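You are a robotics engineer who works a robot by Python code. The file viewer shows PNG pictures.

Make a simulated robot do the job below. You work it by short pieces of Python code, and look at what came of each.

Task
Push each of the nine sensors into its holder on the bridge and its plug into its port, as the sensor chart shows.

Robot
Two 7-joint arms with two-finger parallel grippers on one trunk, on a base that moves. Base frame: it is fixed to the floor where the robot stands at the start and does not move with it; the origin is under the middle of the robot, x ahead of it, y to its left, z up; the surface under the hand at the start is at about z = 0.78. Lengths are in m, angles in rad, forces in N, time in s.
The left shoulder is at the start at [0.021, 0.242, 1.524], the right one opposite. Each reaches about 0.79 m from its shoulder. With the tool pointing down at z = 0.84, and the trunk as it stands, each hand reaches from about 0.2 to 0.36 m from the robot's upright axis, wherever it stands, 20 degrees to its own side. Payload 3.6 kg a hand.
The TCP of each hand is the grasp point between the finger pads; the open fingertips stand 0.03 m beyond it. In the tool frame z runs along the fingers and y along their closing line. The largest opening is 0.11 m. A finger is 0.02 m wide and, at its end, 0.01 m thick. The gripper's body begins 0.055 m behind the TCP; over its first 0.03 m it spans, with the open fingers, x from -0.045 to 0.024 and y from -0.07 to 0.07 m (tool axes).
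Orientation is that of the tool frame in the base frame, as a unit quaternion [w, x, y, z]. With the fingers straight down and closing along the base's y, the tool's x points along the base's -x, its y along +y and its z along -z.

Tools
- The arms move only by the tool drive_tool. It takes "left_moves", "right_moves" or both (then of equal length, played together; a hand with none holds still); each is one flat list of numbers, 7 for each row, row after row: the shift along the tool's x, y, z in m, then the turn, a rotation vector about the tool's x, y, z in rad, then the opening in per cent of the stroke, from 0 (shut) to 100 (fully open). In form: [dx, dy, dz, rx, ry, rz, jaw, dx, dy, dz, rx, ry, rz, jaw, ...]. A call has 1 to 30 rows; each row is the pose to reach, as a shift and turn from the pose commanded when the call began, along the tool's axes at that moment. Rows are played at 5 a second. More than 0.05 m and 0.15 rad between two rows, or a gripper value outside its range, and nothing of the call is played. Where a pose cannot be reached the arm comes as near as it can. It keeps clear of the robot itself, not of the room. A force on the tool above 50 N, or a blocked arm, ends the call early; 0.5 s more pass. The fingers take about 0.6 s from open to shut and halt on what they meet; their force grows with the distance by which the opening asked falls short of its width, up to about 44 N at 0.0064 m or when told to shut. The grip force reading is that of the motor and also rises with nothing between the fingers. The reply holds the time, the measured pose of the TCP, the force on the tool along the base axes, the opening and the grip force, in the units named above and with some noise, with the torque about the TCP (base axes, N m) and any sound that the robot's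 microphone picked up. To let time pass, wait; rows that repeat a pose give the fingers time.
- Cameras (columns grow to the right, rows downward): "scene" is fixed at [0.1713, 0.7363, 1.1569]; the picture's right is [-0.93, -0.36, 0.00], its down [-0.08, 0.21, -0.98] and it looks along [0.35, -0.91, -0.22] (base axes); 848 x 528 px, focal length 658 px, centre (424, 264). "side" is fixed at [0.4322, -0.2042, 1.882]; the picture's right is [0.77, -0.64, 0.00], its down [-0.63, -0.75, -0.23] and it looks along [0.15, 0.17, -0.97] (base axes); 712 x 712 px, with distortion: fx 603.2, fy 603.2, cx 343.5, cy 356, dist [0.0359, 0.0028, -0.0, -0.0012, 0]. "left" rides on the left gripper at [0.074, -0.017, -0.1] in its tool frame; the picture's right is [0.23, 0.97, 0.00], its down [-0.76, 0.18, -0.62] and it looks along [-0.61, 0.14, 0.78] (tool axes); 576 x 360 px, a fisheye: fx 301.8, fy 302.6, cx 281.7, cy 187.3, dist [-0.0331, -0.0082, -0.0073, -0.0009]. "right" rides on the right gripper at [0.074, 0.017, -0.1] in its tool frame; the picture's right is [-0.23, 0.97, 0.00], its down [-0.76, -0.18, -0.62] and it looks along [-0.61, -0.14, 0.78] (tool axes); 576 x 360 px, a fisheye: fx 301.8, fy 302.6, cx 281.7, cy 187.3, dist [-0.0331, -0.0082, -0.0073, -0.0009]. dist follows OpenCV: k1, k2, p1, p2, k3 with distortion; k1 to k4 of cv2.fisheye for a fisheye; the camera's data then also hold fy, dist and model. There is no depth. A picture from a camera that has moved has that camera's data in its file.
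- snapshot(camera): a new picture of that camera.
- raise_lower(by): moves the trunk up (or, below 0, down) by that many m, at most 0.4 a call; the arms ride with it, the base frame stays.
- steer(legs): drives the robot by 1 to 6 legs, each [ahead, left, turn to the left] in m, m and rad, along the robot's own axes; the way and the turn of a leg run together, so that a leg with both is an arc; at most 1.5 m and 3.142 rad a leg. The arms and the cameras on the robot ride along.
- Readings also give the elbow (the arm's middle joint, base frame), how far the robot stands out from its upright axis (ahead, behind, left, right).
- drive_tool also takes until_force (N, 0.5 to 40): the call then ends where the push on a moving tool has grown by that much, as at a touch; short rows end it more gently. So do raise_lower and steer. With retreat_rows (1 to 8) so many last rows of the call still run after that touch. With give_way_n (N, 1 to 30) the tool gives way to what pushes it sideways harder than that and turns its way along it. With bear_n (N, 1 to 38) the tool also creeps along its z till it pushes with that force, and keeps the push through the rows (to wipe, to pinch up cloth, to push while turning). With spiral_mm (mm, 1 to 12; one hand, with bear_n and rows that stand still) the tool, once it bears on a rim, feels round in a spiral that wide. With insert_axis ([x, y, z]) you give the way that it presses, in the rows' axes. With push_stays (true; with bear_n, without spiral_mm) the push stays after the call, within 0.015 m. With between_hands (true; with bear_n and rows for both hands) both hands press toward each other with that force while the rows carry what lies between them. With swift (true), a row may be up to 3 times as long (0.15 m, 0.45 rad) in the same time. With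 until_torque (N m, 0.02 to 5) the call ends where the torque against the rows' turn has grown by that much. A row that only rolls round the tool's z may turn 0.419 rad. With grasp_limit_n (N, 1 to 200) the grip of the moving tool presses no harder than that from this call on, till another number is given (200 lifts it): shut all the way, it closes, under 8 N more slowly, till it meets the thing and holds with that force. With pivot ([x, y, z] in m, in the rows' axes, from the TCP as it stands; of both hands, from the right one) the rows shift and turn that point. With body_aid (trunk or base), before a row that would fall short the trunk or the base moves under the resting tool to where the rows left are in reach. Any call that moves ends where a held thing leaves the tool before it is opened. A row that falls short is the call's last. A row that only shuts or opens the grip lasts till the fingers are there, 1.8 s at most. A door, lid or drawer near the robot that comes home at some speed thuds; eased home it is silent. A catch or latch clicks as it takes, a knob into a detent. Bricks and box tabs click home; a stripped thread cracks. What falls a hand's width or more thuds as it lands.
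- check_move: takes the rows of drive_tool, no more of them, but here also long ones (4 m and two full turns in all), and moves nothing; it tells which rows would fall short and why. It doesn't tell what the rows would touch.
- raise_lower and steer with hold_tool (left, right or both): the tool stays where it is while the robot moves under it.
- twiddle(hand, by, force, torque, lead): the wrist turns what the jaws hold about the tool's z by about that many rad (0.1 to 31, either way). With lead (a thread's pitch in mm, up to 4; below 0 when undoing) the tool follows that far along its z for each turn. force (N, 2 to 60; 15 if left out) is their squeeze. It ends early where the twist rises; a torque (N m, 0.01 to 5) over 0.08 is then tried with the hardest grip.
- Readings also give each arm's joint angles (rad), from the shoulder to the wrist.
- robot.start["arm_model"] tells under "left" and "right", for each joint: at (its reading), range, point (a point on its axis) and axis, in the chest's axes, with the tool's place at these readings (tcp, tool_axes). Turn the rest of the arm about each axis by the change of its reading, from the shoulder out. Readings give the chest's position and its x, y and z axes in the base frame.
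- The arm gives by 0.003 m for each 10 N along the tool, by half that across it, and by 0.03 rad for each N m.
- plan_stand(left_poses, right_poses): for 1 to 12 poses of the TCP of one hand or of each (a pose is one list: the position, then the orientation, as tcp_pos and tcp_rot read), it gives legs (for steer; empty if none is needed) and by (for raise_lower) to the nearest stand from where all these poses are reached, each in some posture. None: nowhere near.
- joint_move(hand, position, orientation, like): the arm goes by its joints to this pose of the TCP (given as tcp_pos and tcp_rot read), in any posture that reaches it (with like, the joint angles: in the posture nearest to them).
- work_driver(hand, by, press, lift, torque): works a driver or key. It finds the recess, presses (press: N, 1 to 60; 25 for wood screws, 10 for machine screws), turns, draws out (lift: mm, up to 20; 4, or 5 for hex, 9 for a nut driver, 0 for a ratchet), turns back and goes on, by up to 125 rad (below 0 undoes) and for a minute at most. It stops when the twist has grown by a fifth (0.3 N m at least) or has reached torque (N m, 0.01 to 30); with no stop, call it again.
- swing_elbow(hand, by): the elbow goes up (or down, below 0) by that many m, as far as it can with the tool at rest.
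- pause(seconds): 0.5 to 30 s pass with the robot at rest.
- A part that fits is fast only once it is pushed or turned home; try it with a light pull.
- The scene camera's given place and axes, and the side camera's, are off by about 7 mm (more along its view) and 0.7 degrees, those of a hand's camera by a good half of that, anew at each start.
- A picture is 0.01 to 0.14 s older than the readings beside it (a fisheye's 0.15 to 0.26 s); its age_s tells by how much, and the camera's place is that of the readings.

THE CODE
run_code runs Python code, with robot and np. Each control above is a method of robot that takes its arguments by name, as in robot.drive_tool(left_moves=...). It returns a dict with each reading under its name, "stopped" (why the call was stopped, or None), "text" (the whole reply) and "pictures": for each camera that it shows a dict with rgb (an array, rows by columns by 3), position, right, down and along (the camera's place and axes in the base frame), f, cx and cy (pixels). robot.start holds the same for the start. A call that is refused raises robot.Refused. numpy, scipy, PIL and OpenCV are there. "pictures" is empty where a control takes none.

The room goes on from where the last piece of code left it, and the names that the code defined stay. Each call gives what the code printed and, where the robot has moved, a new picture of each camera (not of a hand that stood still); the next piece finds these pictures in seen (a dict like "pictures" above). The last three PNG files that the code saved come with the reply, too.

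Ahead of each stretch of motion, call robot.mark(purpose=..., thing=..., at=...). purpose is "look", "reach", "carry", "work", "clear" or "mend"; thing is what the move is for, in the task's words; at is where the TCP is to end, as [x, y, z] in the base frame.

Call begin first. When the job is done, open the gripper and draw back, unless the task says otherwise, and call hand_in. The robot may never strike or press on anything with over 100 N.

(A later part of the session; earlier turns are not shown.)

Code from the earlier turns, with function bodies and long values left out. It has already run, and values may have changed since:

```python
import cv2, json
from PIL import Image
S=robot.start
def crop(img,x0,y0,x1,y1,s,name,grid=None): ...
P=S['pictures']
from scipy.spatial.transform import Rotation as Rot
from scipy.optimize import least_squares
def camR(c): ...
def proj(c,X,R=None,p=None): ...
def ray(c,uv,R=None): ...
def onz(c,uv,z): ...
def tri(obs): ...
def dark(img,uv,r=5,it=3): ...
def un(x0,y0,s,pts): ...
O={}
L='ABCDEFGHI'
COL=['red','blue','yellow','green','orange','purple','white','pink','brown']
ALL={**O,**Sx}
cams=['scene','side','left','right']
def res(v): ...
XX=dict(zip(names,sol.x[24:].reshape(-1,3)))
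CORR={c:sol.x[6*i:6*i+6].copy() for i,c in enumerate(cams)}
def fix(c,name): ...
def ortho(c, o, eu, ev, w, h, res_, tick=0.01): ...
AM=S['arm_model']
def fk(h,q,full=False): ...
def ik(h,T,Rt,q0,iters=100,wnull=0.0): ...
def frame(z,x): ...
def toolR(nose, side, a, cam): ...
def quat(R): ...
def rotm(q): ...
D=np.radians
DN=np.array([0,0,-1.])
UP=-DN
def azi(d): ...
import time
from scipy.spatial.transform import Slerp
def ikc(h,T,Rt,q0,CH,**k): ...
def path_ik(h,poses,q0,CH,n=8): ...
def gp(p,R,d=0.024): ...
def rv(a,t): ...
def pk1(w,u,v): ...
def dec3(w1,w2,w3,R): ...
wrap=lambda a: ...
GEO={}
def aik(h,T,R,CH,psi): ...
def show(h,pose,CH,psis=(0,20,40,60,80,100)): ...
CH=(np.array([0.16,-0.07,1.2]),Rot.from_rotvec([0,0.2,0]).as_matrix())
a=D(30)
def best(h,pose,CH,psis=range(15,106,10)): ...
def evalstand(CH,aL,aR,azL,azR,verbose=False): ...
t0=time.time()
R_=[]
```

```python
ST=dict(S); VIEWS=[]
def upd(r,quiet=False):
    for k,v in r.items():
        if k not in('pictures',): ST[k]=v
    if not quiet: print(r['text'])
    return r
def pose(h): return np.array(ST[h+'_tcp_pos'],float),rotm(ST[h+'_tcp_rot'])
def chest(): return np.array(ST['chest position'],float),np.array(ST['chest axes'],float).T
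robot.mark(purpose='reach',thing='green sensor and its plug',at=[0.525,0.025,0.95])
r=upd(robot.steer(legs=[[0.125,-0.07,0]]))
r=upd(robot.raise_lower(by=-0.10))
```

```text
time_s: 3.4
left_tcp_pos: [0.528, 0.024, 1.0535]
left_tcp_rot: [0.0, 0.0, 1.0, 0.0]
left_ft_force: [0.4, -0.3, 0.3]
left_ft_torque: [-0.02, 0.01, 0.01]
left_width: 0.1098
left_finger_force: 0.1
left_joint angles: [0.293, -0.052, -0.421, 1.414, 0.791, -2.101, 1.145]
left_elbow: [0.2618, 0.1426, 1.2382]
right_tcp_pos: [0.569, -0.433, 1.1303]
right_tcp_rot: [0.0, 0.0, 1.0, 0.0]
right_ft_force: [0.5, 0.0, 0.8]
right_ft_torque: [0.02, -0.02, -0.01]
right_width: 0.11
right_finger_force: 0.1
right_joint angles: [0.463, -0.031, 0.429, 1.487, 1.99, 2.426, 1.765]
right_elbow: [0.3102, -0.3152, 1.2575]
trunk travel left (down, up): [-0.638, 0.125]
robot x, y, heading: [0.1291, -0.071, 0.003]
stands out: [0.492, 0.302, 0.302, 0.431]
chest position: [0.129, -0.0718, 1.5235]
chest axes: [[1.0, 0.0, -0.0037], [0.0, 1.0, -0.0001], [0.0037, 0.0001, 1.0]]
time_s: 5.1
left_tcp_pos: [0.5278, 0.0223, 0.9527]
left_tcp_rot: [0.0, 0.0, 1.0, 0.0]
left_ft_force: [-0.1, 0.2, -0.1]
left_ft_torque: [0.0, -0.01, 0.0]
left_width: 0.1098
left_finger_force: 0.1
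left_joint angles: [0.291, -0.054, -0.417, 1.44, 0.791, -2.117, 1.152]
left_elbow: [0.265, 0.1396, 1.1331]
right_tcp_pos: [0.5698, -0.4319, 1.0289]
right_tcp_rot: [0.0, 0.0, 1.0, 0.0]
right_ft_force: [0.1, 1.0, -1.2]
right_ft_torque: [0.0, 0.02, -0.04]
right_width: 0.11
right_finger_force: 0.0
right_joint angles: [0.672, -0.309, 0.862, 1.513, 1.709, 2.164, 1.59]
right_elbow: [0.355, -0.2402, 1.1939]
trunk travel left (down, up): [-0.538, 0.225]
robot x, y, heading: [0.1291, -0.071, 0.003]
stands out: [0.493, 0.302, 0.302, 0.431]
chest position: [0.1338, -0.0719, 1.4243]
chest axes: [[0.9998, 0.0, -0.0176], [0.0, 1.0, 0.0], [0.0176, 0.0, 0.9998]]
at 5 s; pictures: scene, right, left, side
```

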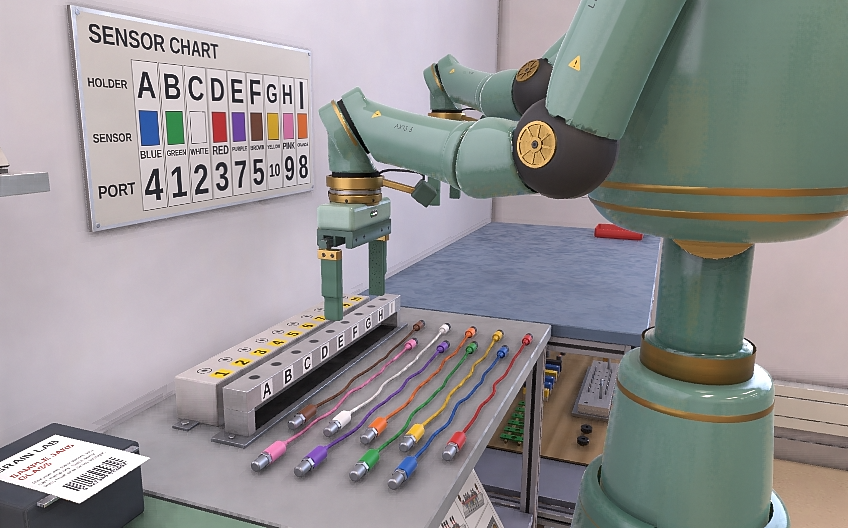

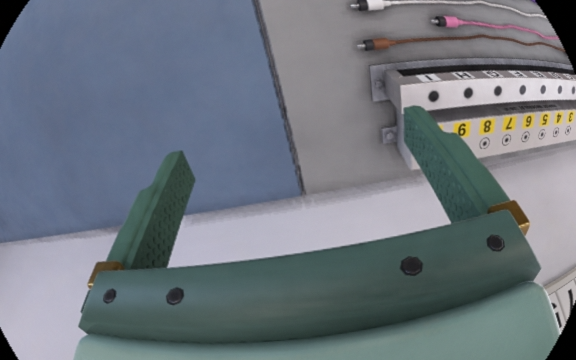

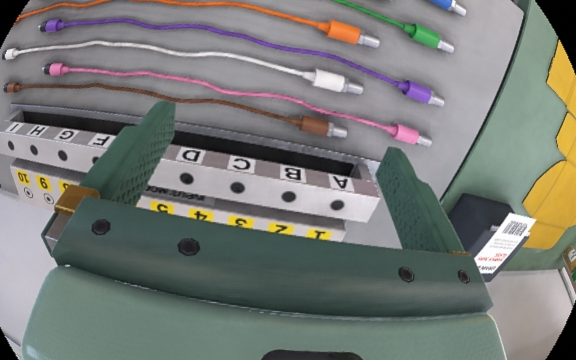

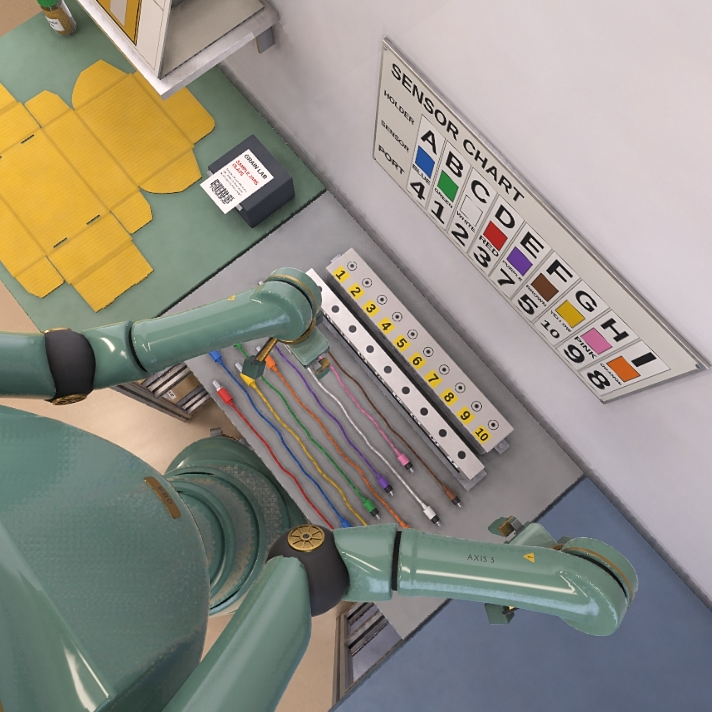

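```python
print(ST['left_tcp_rot'],ST['left_tcp_pos']); print({k:v for k,v in seen['left'].items() if k!='rgb'})
VIEWS=[('left',P['left']),('right',P['right']),('left',seen['left']),('right',seen['right'])]
def ease(s): return s*s*(3-2*s)
def rel(h,poses,jaws,base=None):
    p0,R0=base if base is not None else pose(h); out=[]
    if np.isscalar(jaws): jaws=[jaws]*len(poses)
    for (p,R),j in zip(poses,jaws):
        out+=list(R0.T@(p-p0))+list(Rot.from_matrix(R0.T@R).as_rotvec())+[float(np.clip(j/0.11*100,0,100))]
    return [float(x) for x in out]
def interp(A,B,s):
    w=Rot.from_matrix(A[1].T@B[1]).as_rotvec(); return (A[0]+(B[0]-A[0])*s, A[1]@Rot.from_rotvec(w*s).as_matrix())
aL,aR=D(25),D(36)
RgL=toolR([0,1,0],UP,aL,1); RgR=toolR([0,-1,0],UP,aR,1)
preL=gp(XX['sgreen']+[0,0,0.06],RgL,0.0275); preR=gp(XX['pgreen']+[0,0,0.06],RgR,0.03)
CH=chest()
for h,ps in (('left',preL),('right',preR)):
    print(h); show(h,ps,CH,(0,20,40,60,80,100))
print(robot.check_move(left_moves=rel('left',[interp(pose('left'),preL,s) for s in np.linspace(0,1,9)[1:]],0.03))['text'])
print(robot.check_move(right_moves=rel('right',[interp(pose('right'),preR,s) for s in np.linspace(0,1,9)[1:]],0.03))['text'])
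```

```text
[0.0, 0.0, 1.0, 0.0] [0.5278, 0.0223, 0.9527]
{'position': array([0.4558, 0.008 , 1.0543]), 'right': array([-2.270e-01,  9.738e-01, -2.000e-04]), 'down': array([0.7617, 0.1777, 0.623 ]), 'along': array([ 0.6068,  0.1413, -0.7822]), 'f': 301.8, 'cx': 281.7, 'cy': 187.3, 'fy': 302.6, 'dist': array([-0.0331, -0.0082, -0.0073, -0.0009]), 'model': 'fisheye', 'age_s': 0.224}
left
    psi 0 [0.1, -0.0, -0.4, 1.4, 0.2, -2.0, -0.5] m0.39 | [0.1, -0.0, -0.4, 1.4, 2.1, 2.0, 1.3] m0.39 [[0.19, 0.15, 1.11]]
    psi 20 [0.2, 0.2, -0.6, 1.4, 0.6, -2.0, -0.3] m0.58 | [0.2, 0.2, -0.6, 1.4, 2.3, 2.0, 1.5] m0.54 [[0.22, 0.21, 1.12]]
    psi 40 [0.3, 0.3, -1.0, 1.4, 0.8, -2.0, -0.0] m0.73 | [0.3, 0.3, -1.0, 1.4, 2.6, 2.0, 1.7] m0.25 [[0.26, 0.25, 1.14]]
    psi 60 [0.5, 0.4, -1.3, 1.4, 1.1, -1.9, 0.1] m0.82 | [0.5, 0.4, -1.3, 1.4, 2.9, 1.9, 2.0] m-0.07 [[0.31, 0.27, 1.17]]
    psi 80 [0.8, 0.4, -1.7, 1.4, 1.2, -1.8, 0.2] m0.83 | [0.8, 0.4, -1.7, 1.4, -3.0, 1.8, 2.3] m-0.15 [[0.35, 0.27, 1.21]]
    psi 100 [1.0, 0.4, -2.0, 1.4, 1.4, -1.6, 0.3] m0.52 | [1.0, 0.4, -2.0, 1.4, -2.7, 1.6, 2.5] m0.17 [[0.39, 0.26, 1.24]]
right
    psi 0 [0.2, -0.1, -0.6, 1.1, 0.2, -2.1, -0.3] m0.30 | [0.2, -0.1, -0.6, 1.1, 1.9, 2.1, 1.5] m0.30 [[0.23, -0.27, 1.12]]
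    psi 20 [0.3, 0.0, -0.9, 1.1, 0.6, -2.2, -0.0] m0.43 | [0.3, 0.0, -0.9, 1.1, 2.2, 2.2, 1.6] m0.43 [[0.26, -0.3, 1.13]]
    psi 40 [0.4, 0.1, -1.2, 1.1, 0.9, -2.2, 0.2] m0.53 | [0.4, 0.1, -1.2, 1.1, 2.5, 2.2, 1.8] m0.37 [[0.29, -0.33, 1.14]]
    psi 60 [0.6, 0.2, -1.5, 1.1, 1.2, -2.1, 0.3] m0.57 | [0.6, 0.2, -1.5, 1.1, 2.9, 2.1, 2.0] m-0.00 [[0.33, -0.34, 1.17]]
    psi 80 [0.8, 0.2, -1.8, 1.1, 1.4, -2.0, 0.4] m0.55 | [0.8, 0.2, -1.8, 1.1, -3.0, 2.0, 2.3] m-0.16 [[0.37, -0.33, 1.2]]
    psi 100 [1.0, 0.1, -2.1, 1.1, 1.6, -1.7, 0.4] m0.42 | [1.0, 0.1, -2.1, 1.1, -2.6, 1.7, 2.5] m0.22 [[0.4, -0.31, 1.23]]
every row is in reach
every row is in reach
at 5 s; pictures: scene, side
```

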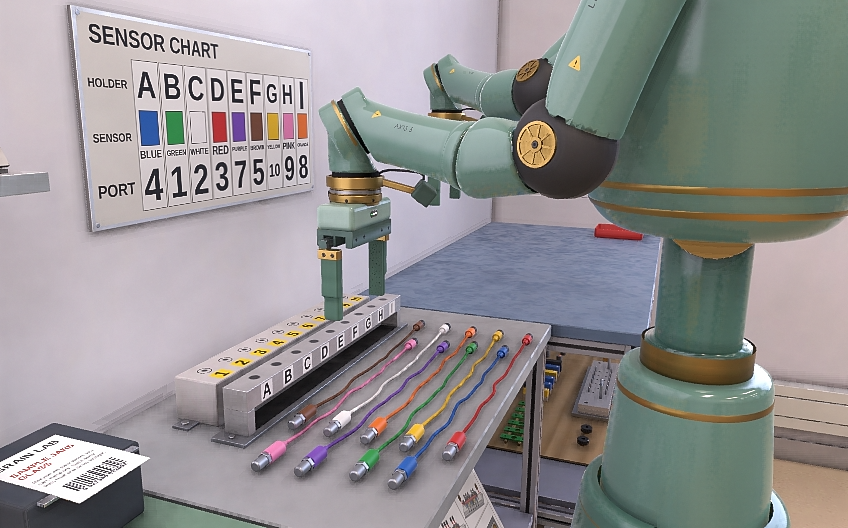

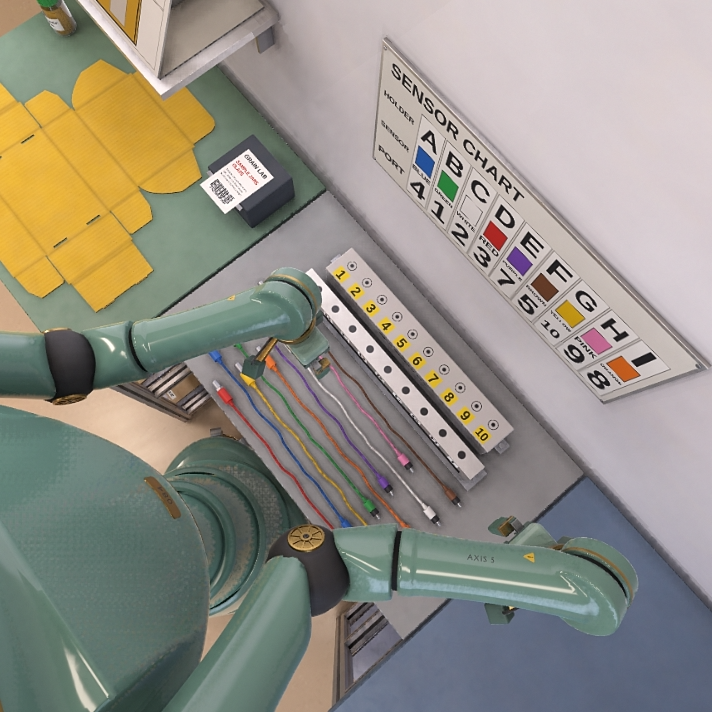

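```python
for i in range(5):
    r=robot.snapshot(camera='left')
    if i==0: print(r['text'],r.keys())
    c=r['pictures']['left']; print(c['position'],c['along'],c['right'],r.get('left_tcp_pos'),r.get('left_tcp_rot'))
```

```text
taken dict_keys(['stopped', 'text', 'taken', 'pictures'])
[0.4558 0.008  1.0543] [ 0.6068  0.1413 -0.7822] [-2.270e-01  9.738e-01 -2.000e-04] None None
[0.4558 0.008  1.0543] [ 0.6068  0.1413 -0.7822] [-2.270e-01  9.738e-01 -2.000e-04] None None
[0.4558 0.008  1.0543] [ 0.6068  0.1413 -0.7822] [-2.270e-01  9.738e-01 -2.000e-04] None None
[0.4558 0.008  1.0543] [ 0.6068  0.1413 -0.7822] [-2.270e-01  9.738e-01 -2.000e-04] None None
[0.4558 0.008  1.0543] [ 0.6068  0.1413 -0.7822] [-2.270e-01  9.738e-01 -2.000e-04] None None
at 5 s; pictures: none, as the robot has not moved
```

```python
preR2=gp(XX['pgreen']+[0,0,0.16],RgR,0.03)
sols=[q for q,mg,E in aik('right',*preR2,CH,D(70)) if q[5]<0]; qT=sols[0]; print(qT.round(2))
q0=np.array(ST['right_joint angles'])
for s in np.linspace(0,1,11):
    T,R,pts,axs=fk('right',q0+(qT-q0)*s,True); T=CH[0]+CH[1]@T; R=CH[1]@R
    print(round(s,1),'tip',(T+0.03*R[:,2]).round(3),'cam',(T+R@[0.09,0.017,-0.11]).round(3),'wrist',(CH[0]+CH[1]@pts[5]).round(3))
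```

```text
[ 0.84  0.31 -1.61  1.56  1.71 -2.52  0.78]
0.0 tip [ 0.568 -0.432  1.001] cam [ 0.478 -0.416  1.141] wrist [ 0.568 -0.433  1.221]
0.1 tip [ 0.642 -0.522  1.1  ] cam [ 0.526 -0.472  1.209] wrist [ 0.598 -0.403  1.279]
0.2 tip [ 0.726 -0.535  1.252] cam [ 0.583 -0.477  1.318] wrist [ 0.616 -0.359  1.326]
0.3 tip [ 0.786 -0.446  1.406] cam [ 0.625 -0.407  1.426] wrist [ 0.622 -0.308  1.357]
0.4 tip [ 0.796 -0.277  1.497] cam [ 0.629 -0.281  1.487] wrist [ 0.619 -0.252  1.369]
0.5 tip [ 0.75  -0.087  1.488] cam [ 0.594 -0.145  1.472] wrist [ 0.607 -0.198  1.363]
0.6 tip [0.663 0.051 1.38 ] cam [ 0.533 -0.055  1.388] wrist [ 0.587 -0.152  1.338]
0.7 tip [0.564 0.088 1.219] cam [ 0.471 -0.039  1.274] wrist [ 0.562 -0.117  1.298]
0.8 tip [0.485 0.021 1.067] cam [ 0.43  -0.092  1.177] wrist [ 0.53  -0.098  1.246]
0.9 tip [ 0.448 -0.111  0.972] cam [ 0.422 -0.173  1.125] wrist [ 0.495 -0.098  1.187]
1.0 tip [ 0.456 -0.247  0.948] cam [ 0.439 -0.237  1.114] wrist [ 0.456 -0.117  1.126]
at 5 s; pictures: none, as the robot has not moved
```

```python
def nrows(A,B,v=0.04,w=0.12,mn=3):
    return int(max(mn,np.ceil(1.5*np.linalg.norm(B[0]-A[0])/v),np.ceil(1.5*np.linalg.norm(Rot.from_matrix(A[1].T@B[1]).as_rotvec())/w)))
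def line(A,B,n): return [interp(A,B,ease(s)) for s in np.linspace(0,1,n+1)[1:]]
def brief(r,hs=('left','right')):
    s=f"t={r.get('time_s')} stopped={r.get('stopped')}"
    for h in hs:
        if h+'_tcp_pos' in r: s+=f"\n {h}: p={r[h+'_tcp_pos']} q={r[h+'_tcp_rot']} F={r[h+'_ft_force']} T={r[h+'_ft_torque']} w={r[h+'_width']} g={r[h+'_finger_force']} J={np.round(r[h+'_joint angles'],2).tolist()} el={np.round(r[h+'_elbow'],2).tolist()}"
    known=('time_s','left_','right_','trunk travel','robot x','stands out','chest ')
    ex=[l for l in r['text'].split('\n') if not l.startswith(known)]
    print(s+('\n ! '+' | '.join(ex) if ex else ''))
    return r
preL2=gp(XX['sgreen']+[0,0,0.16],RgL,0.0275)
robot.mark(purpose='reach',thing='green sensor',at=list(preL2[0]))
n=nrows(pose('left'),preL2,w=0.14); print(n)
r=brief(upd(robot.drive_tool(left_moves=rel('left',line(pose('left'),preL2,n),np.linspace(0.11,0.024,n))),True)); print(r['pictures'].keys())
robot.mark(purpose='reach',thing='green plug',at=list(preR2[0]))
try:
    r=brief(upd(robot.joint_move(hand='right',position=list(preR2[0]),orientation=list(quat(preR2[1])),like=list(qT)),True))
except robot.Refused as e: print('refused',e)
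```

```text
18
t=9.0 stopped=None
 left: p=[0.4565, 0.1363, 0.9764] q=[-0.152, 0.69, 0.692, 0.15] F=[-0.1, -0.6, 0.8] T=[0.01, -0.01, 0.01] w=0.0238 g=0.1 J=[0.22, 0.3, -0.7, 1.78, 1.15, -2.68, 0.2] el=[0.24, 0.24, 1.13]
 right: p=[0.5682, -0.4322, 1.0299] q=[0.0, 0.0, 1.0, 0.0] F=[-1.0, 0.7, 0.0] T=[-0.01, -0.01, -0.03] w=0.11 g=0.1 J=[0.67, -0.31, 0.86, 1.51, 1.71, 2.16, 1.59] el=[0.36, -0.24, 1.19]
 ! left joints allow a turn about the tool's z of: [3.491, -2.094]
dict_keys([])
t=15.2 stopped=None
 left: p=[0.4568, 0.1365, 0.9764] q=[-0.152, 0.689, 0.693, 0.149] F=[-0.7, -0.2, -0.3] T=[0.0, -0.01, -0.01] w=0.0238 g=0.2 J=[0.22, 0.3, -0.71, 1.77, 1.14, -2.68, 0.2] el=[0.24, 0.24, 1.13]
 right: p=[0.4555, -0.2302, 0.9726] q=[0.217, 0.673, -0.672, 0.219] F=[0.4, 0.4, 0.2] T=[0.01, 0.0, -0.01] w=0.11 g=0.1 J=[0.86, 0.31, -1.65, 1.57, 1.71, -2.48, 0.78] el=[0.38, -0.38, 1.22]
at 15 s; pictures: scene, right, left, side
```

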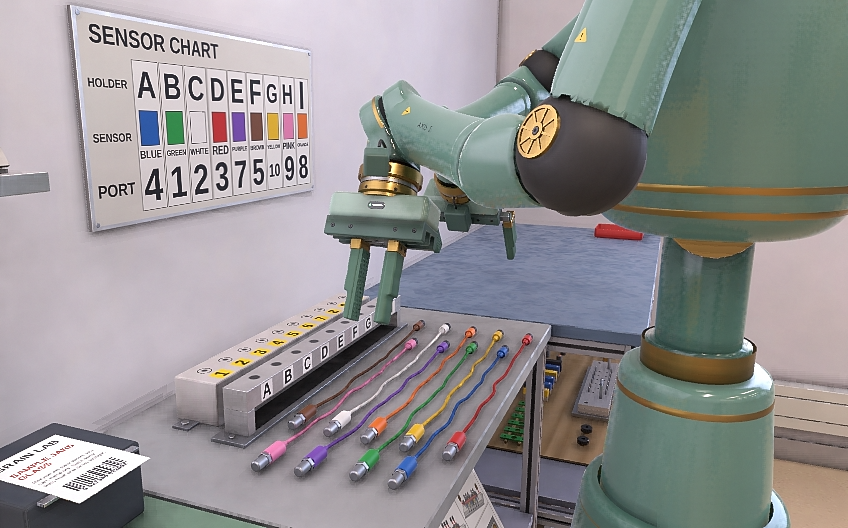

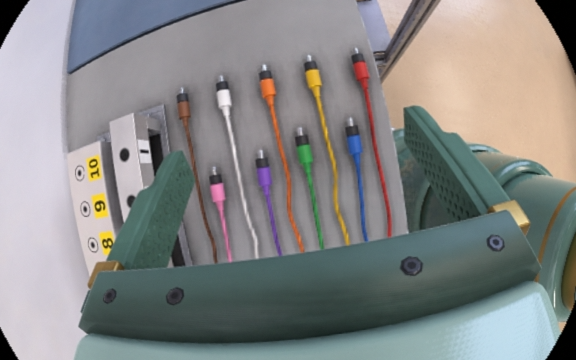

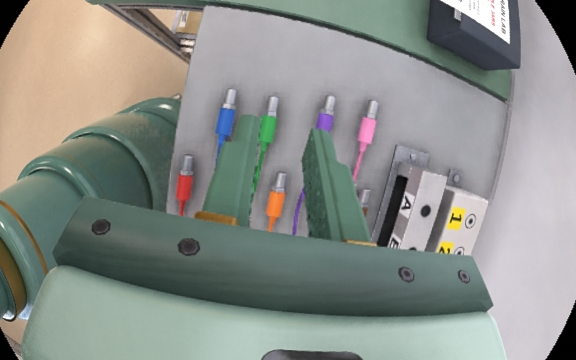

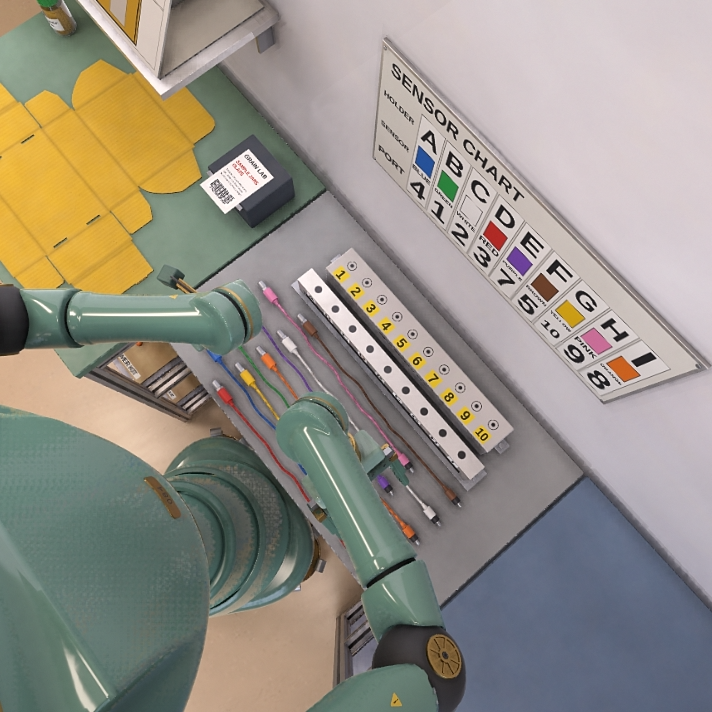

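```python
VIEWS+=[('left',seen['left']),('right',seen['right'])]
robot.mark(purpose='reach',thing='green sensor and its plug',at=list(preL[0]))
r=brief(upd(robot.raise_lower(by=-0.10),True)); print(ST['chest position'],ST['chest axes'])
```

```text
t=17.0 stopped=None
 left: p=[0.456, 0.1367, 0.8768] q=[-0.151, 0.689, 0.693, 0.149] F=[-0.4, 0.4, -0.4] T=[-0.02, -0.01, 0.0] w=0.0238 g=0.0 J=[0.04, 0.02, -0.38, 1.82, 0.59, -2.52, -0.31] el=[0.19, 0.17, 1.01]
 right: p=[0.455, -0.2307, 0.8727] q=[0.219, 0.673, -0.671, 0.218] F=[-0.2, 0.5, 0.8] T=[-0.01, -0.01, -0.01] w=0.11 g=0.1 J=[1.18, 0.24, -2.04, 1.61, 1.78, -2.1, 0.74] el=[0.44, -0.36, 1.18]
[0.1465, -0.0718, 1.3242] [[0.9986, -0.0001, -0.0523], [0.0, 1.0, -0.0001], [0.0523, 0.0001, 0.9986]]
at 17 s; pictures: scene, right, left, side
```

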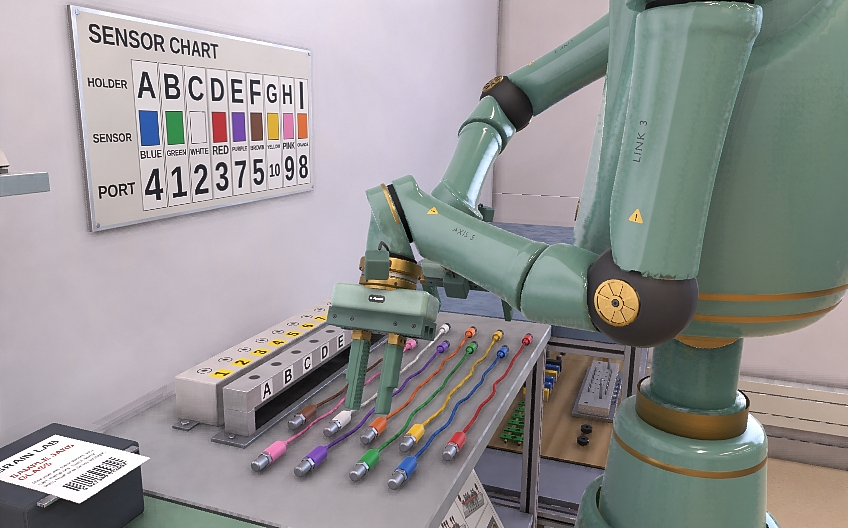

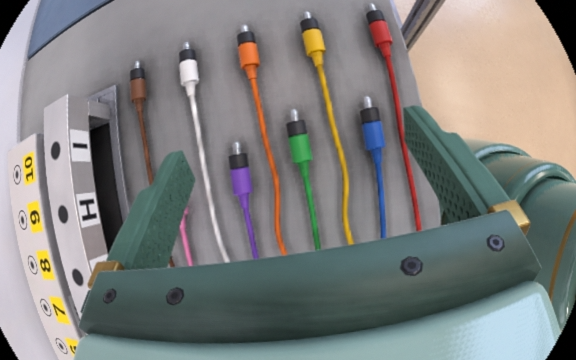

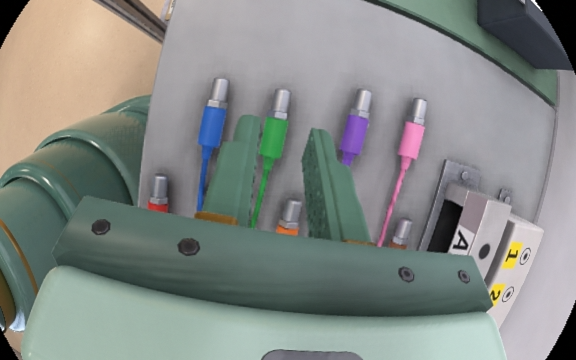

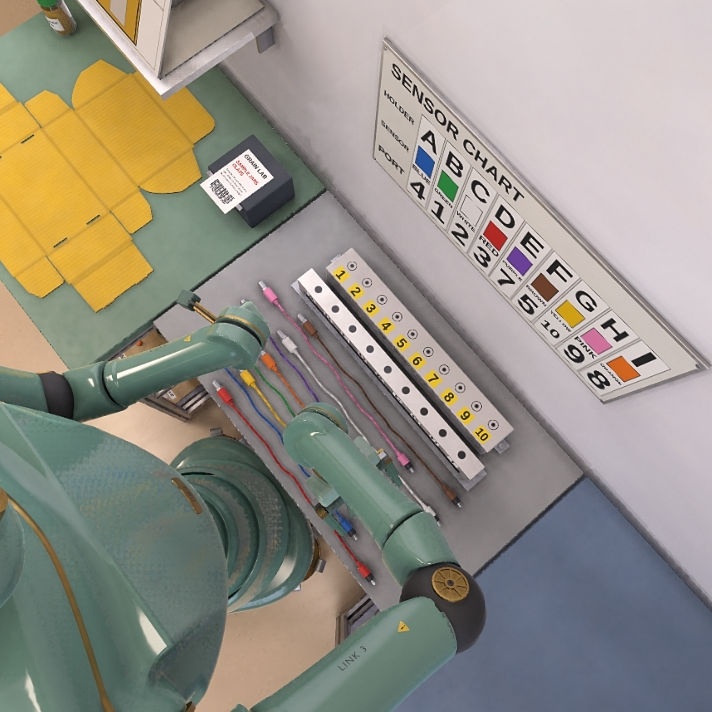

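```python
VIEWS+=[('left',seen['left']),('right',seen['right'])]
def hfix(c,name):
    # correction for a hand camera, fixed in the camera's own frame
    d=HC[name]; R0=camR(c); R=R0@Rot.from_rotvec(d[:3]).as_matrix()
    o=dict(c); o['right'],o['down'],o['along']=R[:,0],R[:,1],R[:,2]; o['position']=c['position']+R0@d[3:]; return o
HC={h:np.r_[CORR[h][:3],camR(P[h]).T@CORR[h][3:]] for h in ('left','right')}
HOLE=list(L)+list(range(1,11))
def ell_dark(c,X,rad):
    # centroid of the dark disc in a rectified top view
    res_=0.0002; im=ortho(c,X,[1,0,0],[0,1,0],0.03,0.03,res_,tick=1)
    g=im.astype(float).mean(2); p=dark(im,(75,75),rad/res_,4)
    u=proj(c,X+np.array([(p[0]-75)*res_,(p[1]-75)*res_,0]))[0]
    ys,xs=np.mgrid[:150,:150]; d=np.hypot(xs-p[0],ys-p[1])*res_
    inner=g[d<rad*0.35].mean(); outer=g[(d>rad*0.95)&(d<rad*1.15)]
    cv2.circle(im,(int(p[0]),int(p[1])),int(rad/res_),(0,255,0),1)
    return u,inner/outer.mean(),outer.std()/outer.mean(),np.hypot(p[0]-75,p[1]-75)*res_,im
OB=[]; tiles=[]
for i,(h,c) in enumerate(VIEWS):
    cf=hfix(c,h)
    for n in HOLE:
        uv=proj(cf,XX[n])[0]
        if not(8<uv[0]<568 and 8<uv[1]<352): continue
        try: u,ratio,sd,off,im=ell_dark(cf,XX[n],0.009 if n in list(L) else 0.0055)
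        except Exception as e: continue
        rgb=c['rgb'][int(u[1]),int(u[0])].astype(int)
        ok=ratio<0.62 and sd<0.12 and off<0.005 and im[:,:,0].mean()>im[:,:,1].mean()-3
        if ok:
            OB.append((i,n,u)); cv2.putText(im,f'{i}:{n}',(2,14),0,0.5,(255,0,0),1); tiles.append(cv2.resize(im,(100,100)))
print(len(OB))
while len(tiles)%12: tiles.append(np.zeros_like(tiles[0]))
Image.fromarray(np.vstack([np.hstack(tiles[i:i+12]) for i in range(0,len(tiles),12)])).save('a.png')
```

```text
56
at 17 s; pictures: a.png
```

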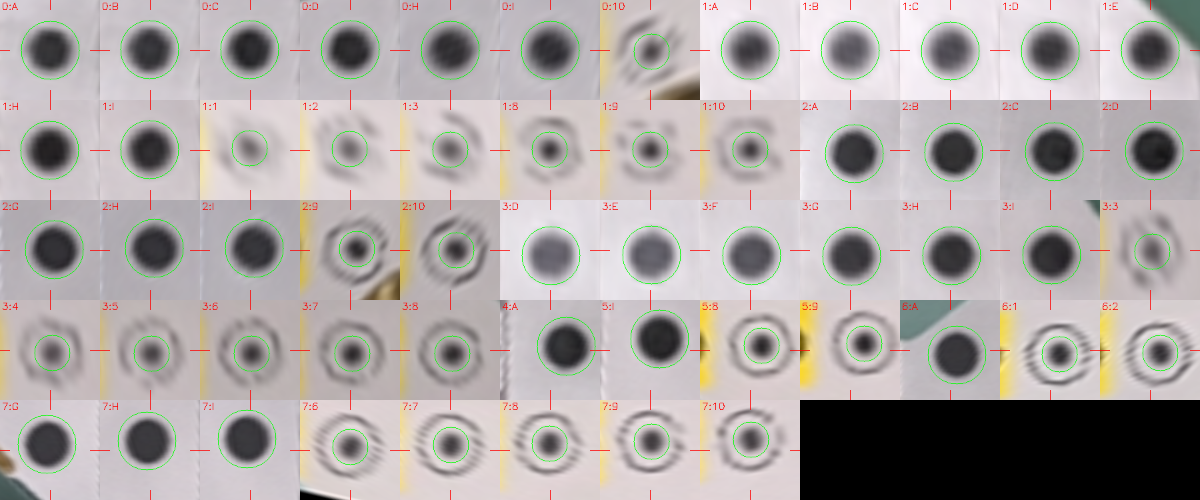

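```python
def body_fit(c,X,kind,ax=(0,1,0),res_=0.00025):
    ax=np.array(ax,float); eu=np.cross(ax,UP); eu/=np.linalg.norm(eu)
    W,H=0.036,0.056
    im=ortho(c,X,eu,ax,W,H,res_,tick=1); lab=cv2.cvtColor(cv2.GaussianBlur(im,(0,0),1),cv2.COLOR_RGB2LAB).astype(float)
    cy,cx=im.shape[0]//2,im.shape[1]//2
    col=np.median(lab[cy-12:cy+12,cx-10:cx+10].reshape(-1,3),0)
    bg=np.median(np.r_[lab[:,:12].reshape(-1,3),lab[:,-12:].reshape(-1,3)],0)
    dv=col-bg
    if np.hypot(*dv[1:])>10: sc=((lab[...,1:]-bg[1:])@dv[1:])/(dv[1:]@dv[1:])
    else: sc=(lab[...,0]-bg[0])/dv[0]
    m=(sc>(0.5 if np.hypot(*dv[1:])>10 else 0.3)).astype(np.uint8)
    m=cv2.morphologyEx(m,cv2.MORPH_CLOSE,np.ones((7,7),np.uint8))
    k=int(0.0115/res_); m=cv2.morphologyEx(m,cv2.MORPH_OPEN,np.ones((5,k|1),np.uint8))
    n,lb,stt,cen=cv2.connectedComponentsWithStats(m)
    j=lb[cy,cx]
    if j==0: return None
    cs,_=cv2.findContours((lb==j).astype(np.uint8),cv2.RETR_EXTERNAL,cv2.CHAIN_APPROX_NONE); cv2.drawContours(im,cs,-1,(0,255,255),1)
    p=X+eu*(cen[j][0]-W/res_/2)*res_+ax*(cen[j][1]-H/res_/2)*res_
    return proj(c,p)[0],stt[j,4]*res_**2*1e6,im,p
PB=[]; tiles=[]
for i,(h,c) in enumerate(VIEWS):
    if i<2: continue
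    cf=hfix(c,h)
    for n in [k+cn for k in ('s' if h=='left' else 'p') for cn in COL]:
        uv=proj(cf,XX[n])[0]
        if not(15<uv[0]<560 and 15<uv[1]<230): continue
        o=body_fit(cf,XX[n],n[0])
        if o is None: continue
        cv2.putText(o[2],f'{len(PB)} v{i} {o[1]:.0f}',(2,14),0,0.5,(255,0,0),1); tiles.append(cv2.resize(o[2],(108,168))); PB.append((i,n,o[0]))
while len(tiles)%11: tiles.append(np.zeros_like(tiles[0]))
Image.fromarray(np.vstack([np.hstack(tiles[i:i+11]) for i in range(0,len(tiles),11)])).save('a.png')
```

```text
at 17 s; pictures: a.png
```

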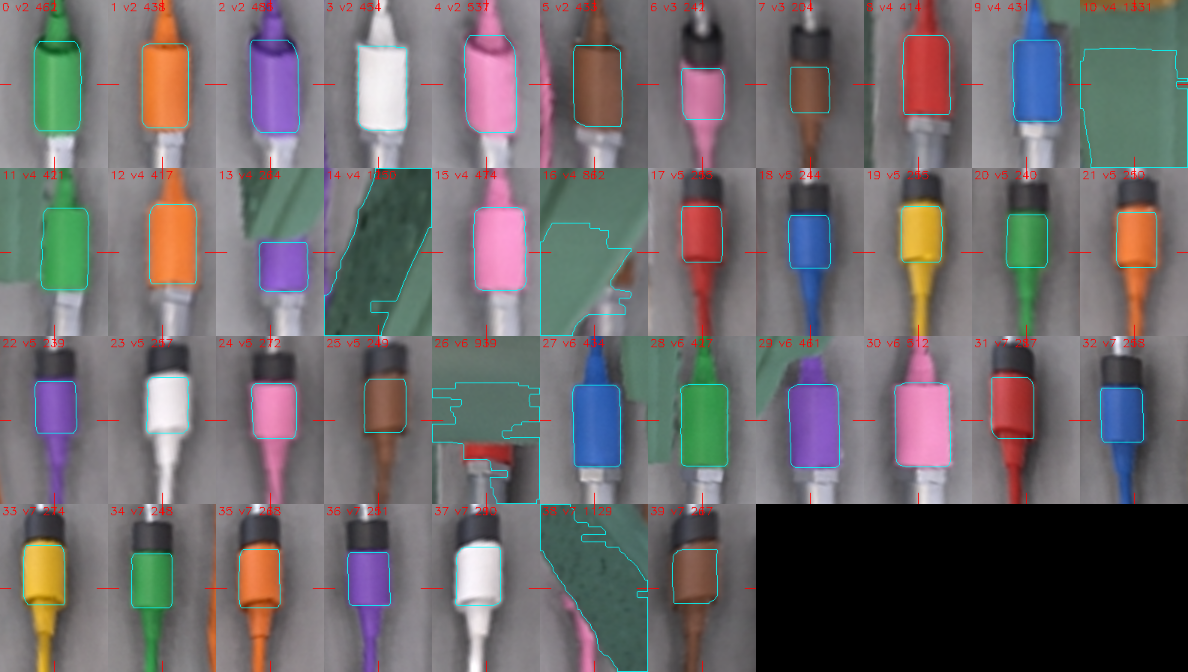

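```python
PBg=[b for k,b in enumerate(PB) if k not in (10,13,14,16,26,38)]
BOD=[k+cn for k in 'sp' for cn in COL]
EXTRA=[]
def unpack(v):
    C={c:v[6*i:6*i+6] for i,c in enumerate(cams)}
    g=v[24:32]; X={}
    for i,n in enumerate(L): X[n]=np.array([g[0]+g[6]*i*0.048,g[1]-i*0.048,g[2]])
    for i in range(10): X[i+1]=np.array([g[3]+g[7]*i*0.042,g[4]-i*0.042,g[5]])
    b=v[32:70]
    for i,n in enumerate(BOD): X[n]=np.array([b[2*i],b[2*i+1],b[36] if n[0]=='s' else b[37]])
    return C,X,v[70:].reshape(-1,6)
def bres(v):
    C,X,V=unpack(v); r=[]
    for c in cams:
        s=1 if c in('scene','side') else .55
        r+=list(C[c][:3]/(0.008*s))+list(C[c][3:]/(0.005*s))
    for c in('scene','side'):
        R=camR(P[c])@Rot.from_rotvec(C[c][:3]).as_matrix(); p=P[c]['position']+C[c][3:]
        ks=[k for k in ALL if k[0]==c]
        r+=list(((proj(P[c],np.array([X[k[1]] for k in ks]),R,p)-np.array([ALL[k] for k in ks]))/np.array([0.2 if k in O else 0.7 for k in ks])[:,None]).ravel())
    for i,(h,c) in enumerate(VIEWS):
        r+=list(V[i,:3]/SR)+list(V[i,3:]/SP)
        R0=camR(c); R=R0@Rot.from_rotvec(C[h][:3]+V[i,:3]).as_matrix(); p=c['position']+R0@C[h][3:]+V[i,3:]
        ob=[(n,u,0.25) for j,n,u in OB if j==i]+[(n,u,0.6) for j,n,u in PBg if j==i]
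        if ob: r+=list(((proj(c,np.array([X[o[0]] for o in ob]),R,p)-np.array([o[1] for o in ob]))/np.array([o[2] for o in ob])[:,None]).ravel())
    for f in EXTRA: r+=list(f(C,X))
    return np.array(r)
def bundle():
    global BS
    v0=np.r_[CORR['scene'],CORR['side'],HC['left'],HC['right'],XX['A'],XX[1],0,0,np.ravel([XX[n][:2] for n in BOD]),XX['sred'][2],XX['pred'][2],np.zeros(6*len(VIEWS))]
    BS=least_squares(bres,v0,loss='soft_l1',x_scale=1e-3); C,X,V=unpack(BS.x)
    print('cost',BS.cost,len(BS.fun)); print({k:v.round(4).tolist() for k,v in C.items()}); print((V*1000).round(1)); print(BS.x[24:32].round(4))
    cov=np.linalg.inv(BS.jac.T@BS.jac); print('sd',(np.sqrt(np.diag(cov))[12:32]*1000).round(1))
    return C,X,V
SR,SP=0.0005,0.0005
C,X,V=bundle()
for n in BOD: print(n,X[n].round(4),((X[n]-XX[n])*1000).round(1))
```

```text
cost 52.974927444555036 396
{'scene': [0.0037, 0.0132, -0.0085, 0.003, -0.0009, -0.0014], 'side': [-0.0047, 0.0, -0.005, 0.0028, 0.0019, -0.0014], 'left': [0.0003, -0.002, 0.0028, 0.0004, 0.0023, -0.0028], 'right': [-0.0012, 0.0069, -0.0071, -0.0055, 0.0016, 0.0012]}
[[-0.2  0.  -0.   0.2  0.3  0.8]
 [-0.   0.1 -0.1  0.1  0.2 -0. ]
 [ 0.1  0.   0.1 -0.5 -0.3 -0. ]
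 [-0.   0.  -0.  -0.1 -0.3 -0. ]
 [ 0.2 -0.1  0.  -1.   1.  -0.6]
 [-0.1  0.2  2.1 -0.8  0.2 -0.5]
 [-0.1  0.1 -0.1  1.4 -1.3  0.1]
 [ 0.1 -0.2 -1.   2.5 -0.1  0.6]]
[0.6299 0.1025 0.8445 0.7069 0.0995 0.8407 0.0015 0.001 ]
sd [2.7 1.5 1.6 0.8 1.2 1.6 1.8 1.3 1.7 0.8 0.8 1.6 0.9 0.7 1.6 0.9 0.8 1.7
 2.  2. ]
sred [0.3803 0.0681 0.7921] [ 0.9 -2.3  1.7]
sblue [0.4123 0.1444 0.7921] [ 1.1 -1.   1.7]
syellow [0.4325 0.0689 0.7921] [ 1.3 -1.2  1.7]
sgreen [0.4564 0.1448 0.7921] [ 0.9 -1.1  1.7]
sorange [0.481  0.0685 0.7921] [ 1.1 -1.5  1.8]
spurple [0.5135 0.1594 0.7921] [ 1.2 -0.9  1.8]
swhite [0.5299 0.0692 0.7921] [ 1.3 -0.7  1.7]
spink [0.5619 0.1669 0.7921] [ 1.2 -1.3  1.6]
sbrown [0.5784 0.0687 0.7921] [ 1.  -1.2  1.7]
pred [ 0.3811 -0.324   0.7899] [ 1.2 -2.4  1.8]
pblue [ 0.4048 -0.2486  0.7899] [ 1.  -0.9  1.7]
pyellow [ 0.4326 -0.3243  0.7899] [ 1.8 -2.6  1.8]
pgreen [ 0.4568 -0.2481  0.7899] [ 1.2 -1.3  1.7]
porange [ 0.4815 -0.3242  0.7899] [ 1.1 -1.2  1.7]
ppurple [ 0.5019 -0.2331  0.7899] [ 1.1 -2.   1.7]
pwhite [ 0.5305 -0.3241  0.7899] [ 1.5 -1.7  1.7]
ppink [ 0.5551 -0.2259  0.7899] [ 1.3 -1.4  1.6]
pbrown [ 0.5793 -0.3237  0.7899] [ 1.2 -1.5  1.7]
at 17 s; pictures: none, as the robot has not moved
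```

```python
CT={}
for h in('left','right'):
    Rt=rotm(S[h+'_tcp_rot']); CT[h]=(np.array([0.074,-0.017 if h=='left' else 0.017,-0.1]),frame([-0.607,0.1416*(1 if h=='left' else -1),0.782],[0.2273*(1 if h=='left' else -1),0.9738,0]))
def tool_from_cam(c,h):
    R=camR(c)@CT[h][1].T; return c['position']-R@CT[h][0],R
for i,(h,c) in enumerate(VIEWS):
    p,R=tool_from_cam(c,h); print(i,h,p.round(4),quat(R).round(4))
print(preL2[0].round(4),quat(preL2[1]).round(4),preR2[0].round(4),quat(preR2[1]).round(4))
HC={h:C[h].copy() for h in('left','right')}
def toolcam(h,c=None):
    c=dict(c or seen[h]); c['position']=CT[h][0]; c['right'],c['down'],c['along']=CT[h][1].T; return hfix(c,h)
def overlay(c,segs,box,s,name=None):
    x0,y0,x1,y1=box; im=cv2.resize(c['rgb'][y0:y1,x0:x1],None,fx=s,fy=s,interpolation=cv2.INTER_CUBIC)
    for pts,col in segs:
        uv=(proj(c,np.array(pts))-[x0,y0]+0.5)*s-0.5
        cv2.polylines(im,[np.round(uv*16).astype(np.int32)],False,col,1,cv2.LINE_AA,4)
    if name: Image.fromarray(im).save(name)
    return im
def fingers(w):
    out=[]
    for sg in(1,-1):
        y=sg*w/2; y2=sg*(w/2+0.01)
        out.append(([[0.01,y,z] for z in np.linspace(-0.03,0.03,7)]+[[-0.01,y,z] for z in np.linspace(0.03,-0.03,7)],(255,0,0)))
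        out.append(([[0.01,y,0.03],[0.01,y2,0.03],[0.01,y2,0.0]],(255,255,0)))
    return out
overlay(toolcam('left'),fingers(0.024),(190,90,390,250),6,'a.png')
overlay(toolcam('right'),fingers(0.11),(90,80,520,280),3,'b.png')
```

```text
0 left [0.4009 0.0961 1.0528] [ 0.e+00 -0.e+00  1.e+00  2.e-04]
1 right [ 0.4412 -0.3605  1.1293] [-2.e-04  1.e-04  1.e+00  1.e-04]
2 left [0.5298 0.025  0.9543] [-1.e-04  1.e-04  1.e+00 -1.e-04]
3 right [ 0.5692 -0.4321  1.0298] [ 6.e-04 -2.e-04  1.e+00 -2.e-04]
4 left [0.4573 0.1341 0.9778] [-0.1525  0.6896  0.6918  0.1507]
5 right [ 0.4557 -0.2293  0.9717] [-0.2175 -0.6724  0.6728 -0.219 ]
6 left [0.4546 0.1374 0.8766] [-0.1518  0.6895  0.6921  0.1499]
7 right [ 0.4547 -0.2299  0.872 ] [ 0.2195  0.6731 -0.6717  0.2183]
[0.4554 0.1343 0.9753] [-0.153   0.6903  0.6903  0.153 ] [ 0.4556 -0.2291  0.9725] [ 0.2185  0.6725 -0.6725  0.2185]
at 17 s; pictures: a.png, b.png
```

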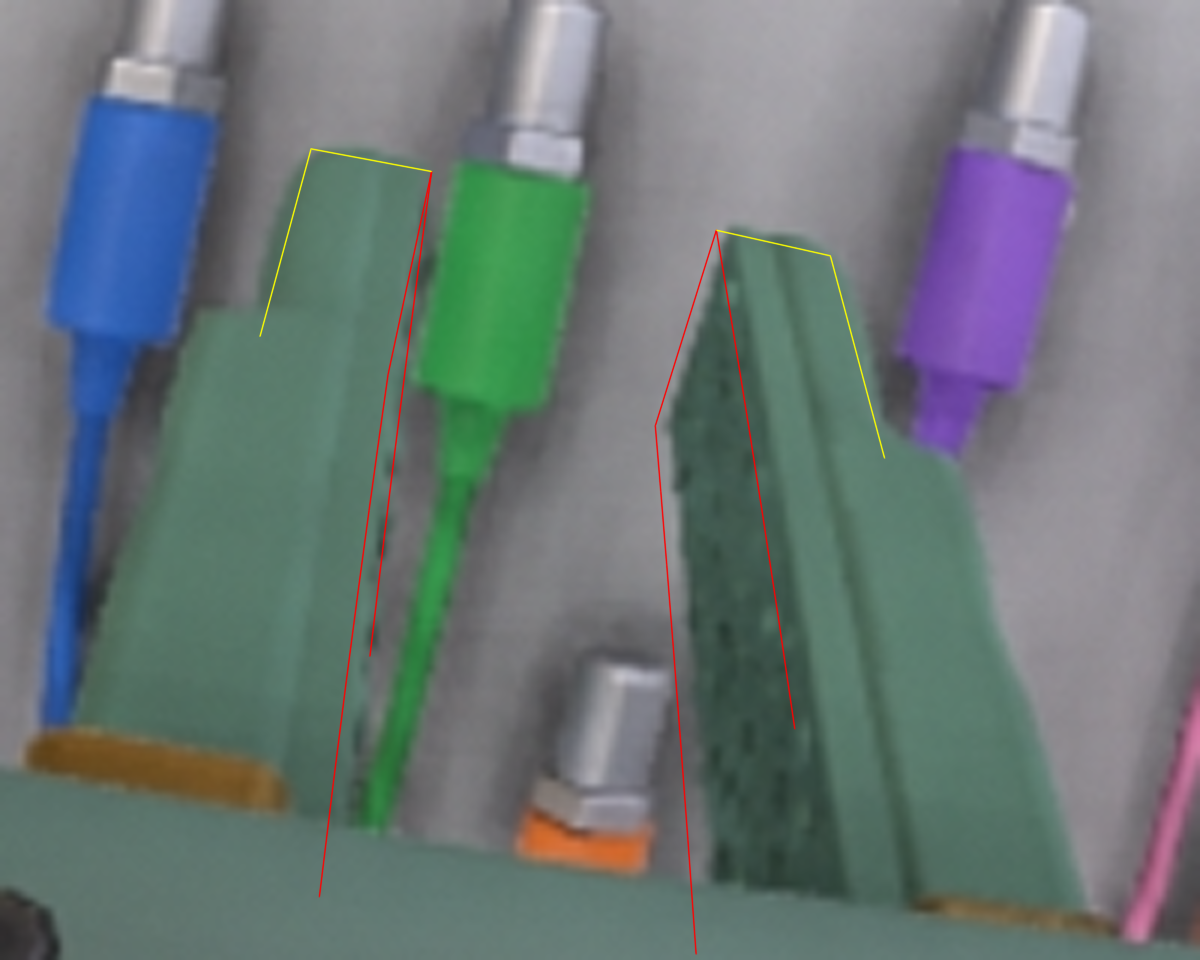

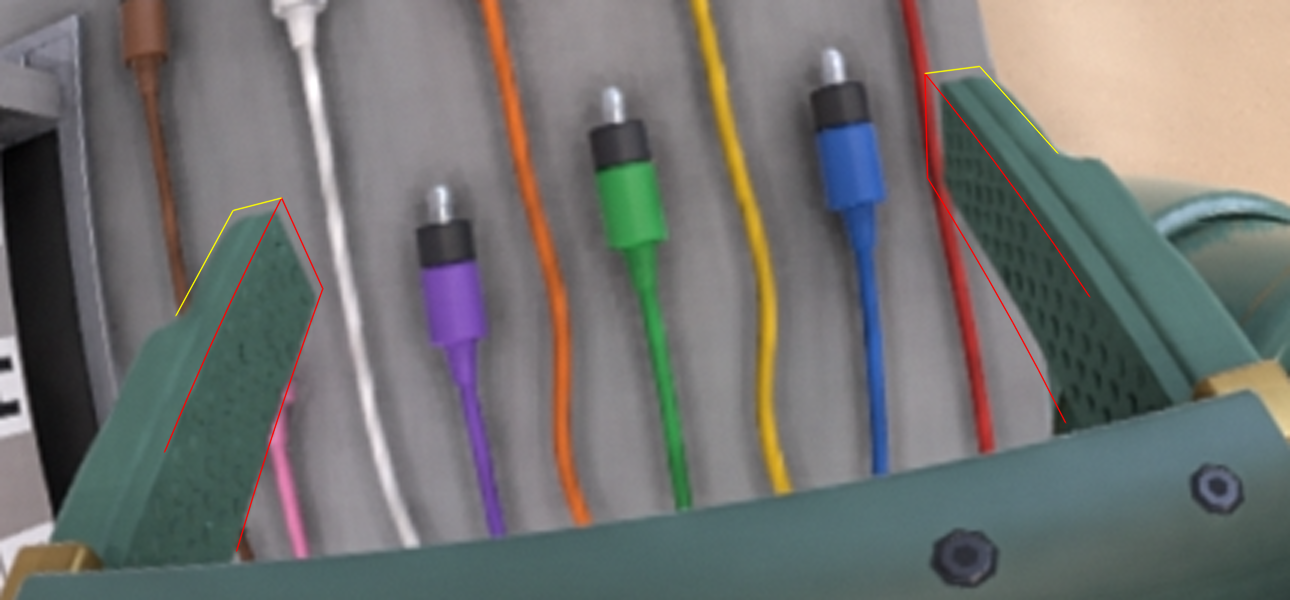

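```python
def avg(cs): return np.mean([c['rgb'].astype(float) for c in cs],0).astype(np.uint8)
Lw=avg([VIEWS[0][1],VIEWS[2][1]]); Rw=avg([VIEWS[i][1] for i in(1,3,5)])
tl=[]
for img,(x0,y0) in ((Lw,(145,92)),(Lw,(362,138)),(Rw,(155,140)),(Rw,(390,96))):
    crop(img,x0,y0,x0+50,y0+56,10,'t.png',10); tl.append(np.array(Image.open('t.png')))
Image.fromarray(np.vstack([np.hstack(tl[:2]),np.hstack(tl[2:])])).save('a.png')
import os; os.remove('t.png')
```

```text
at 17 s; pictures: a.png
```

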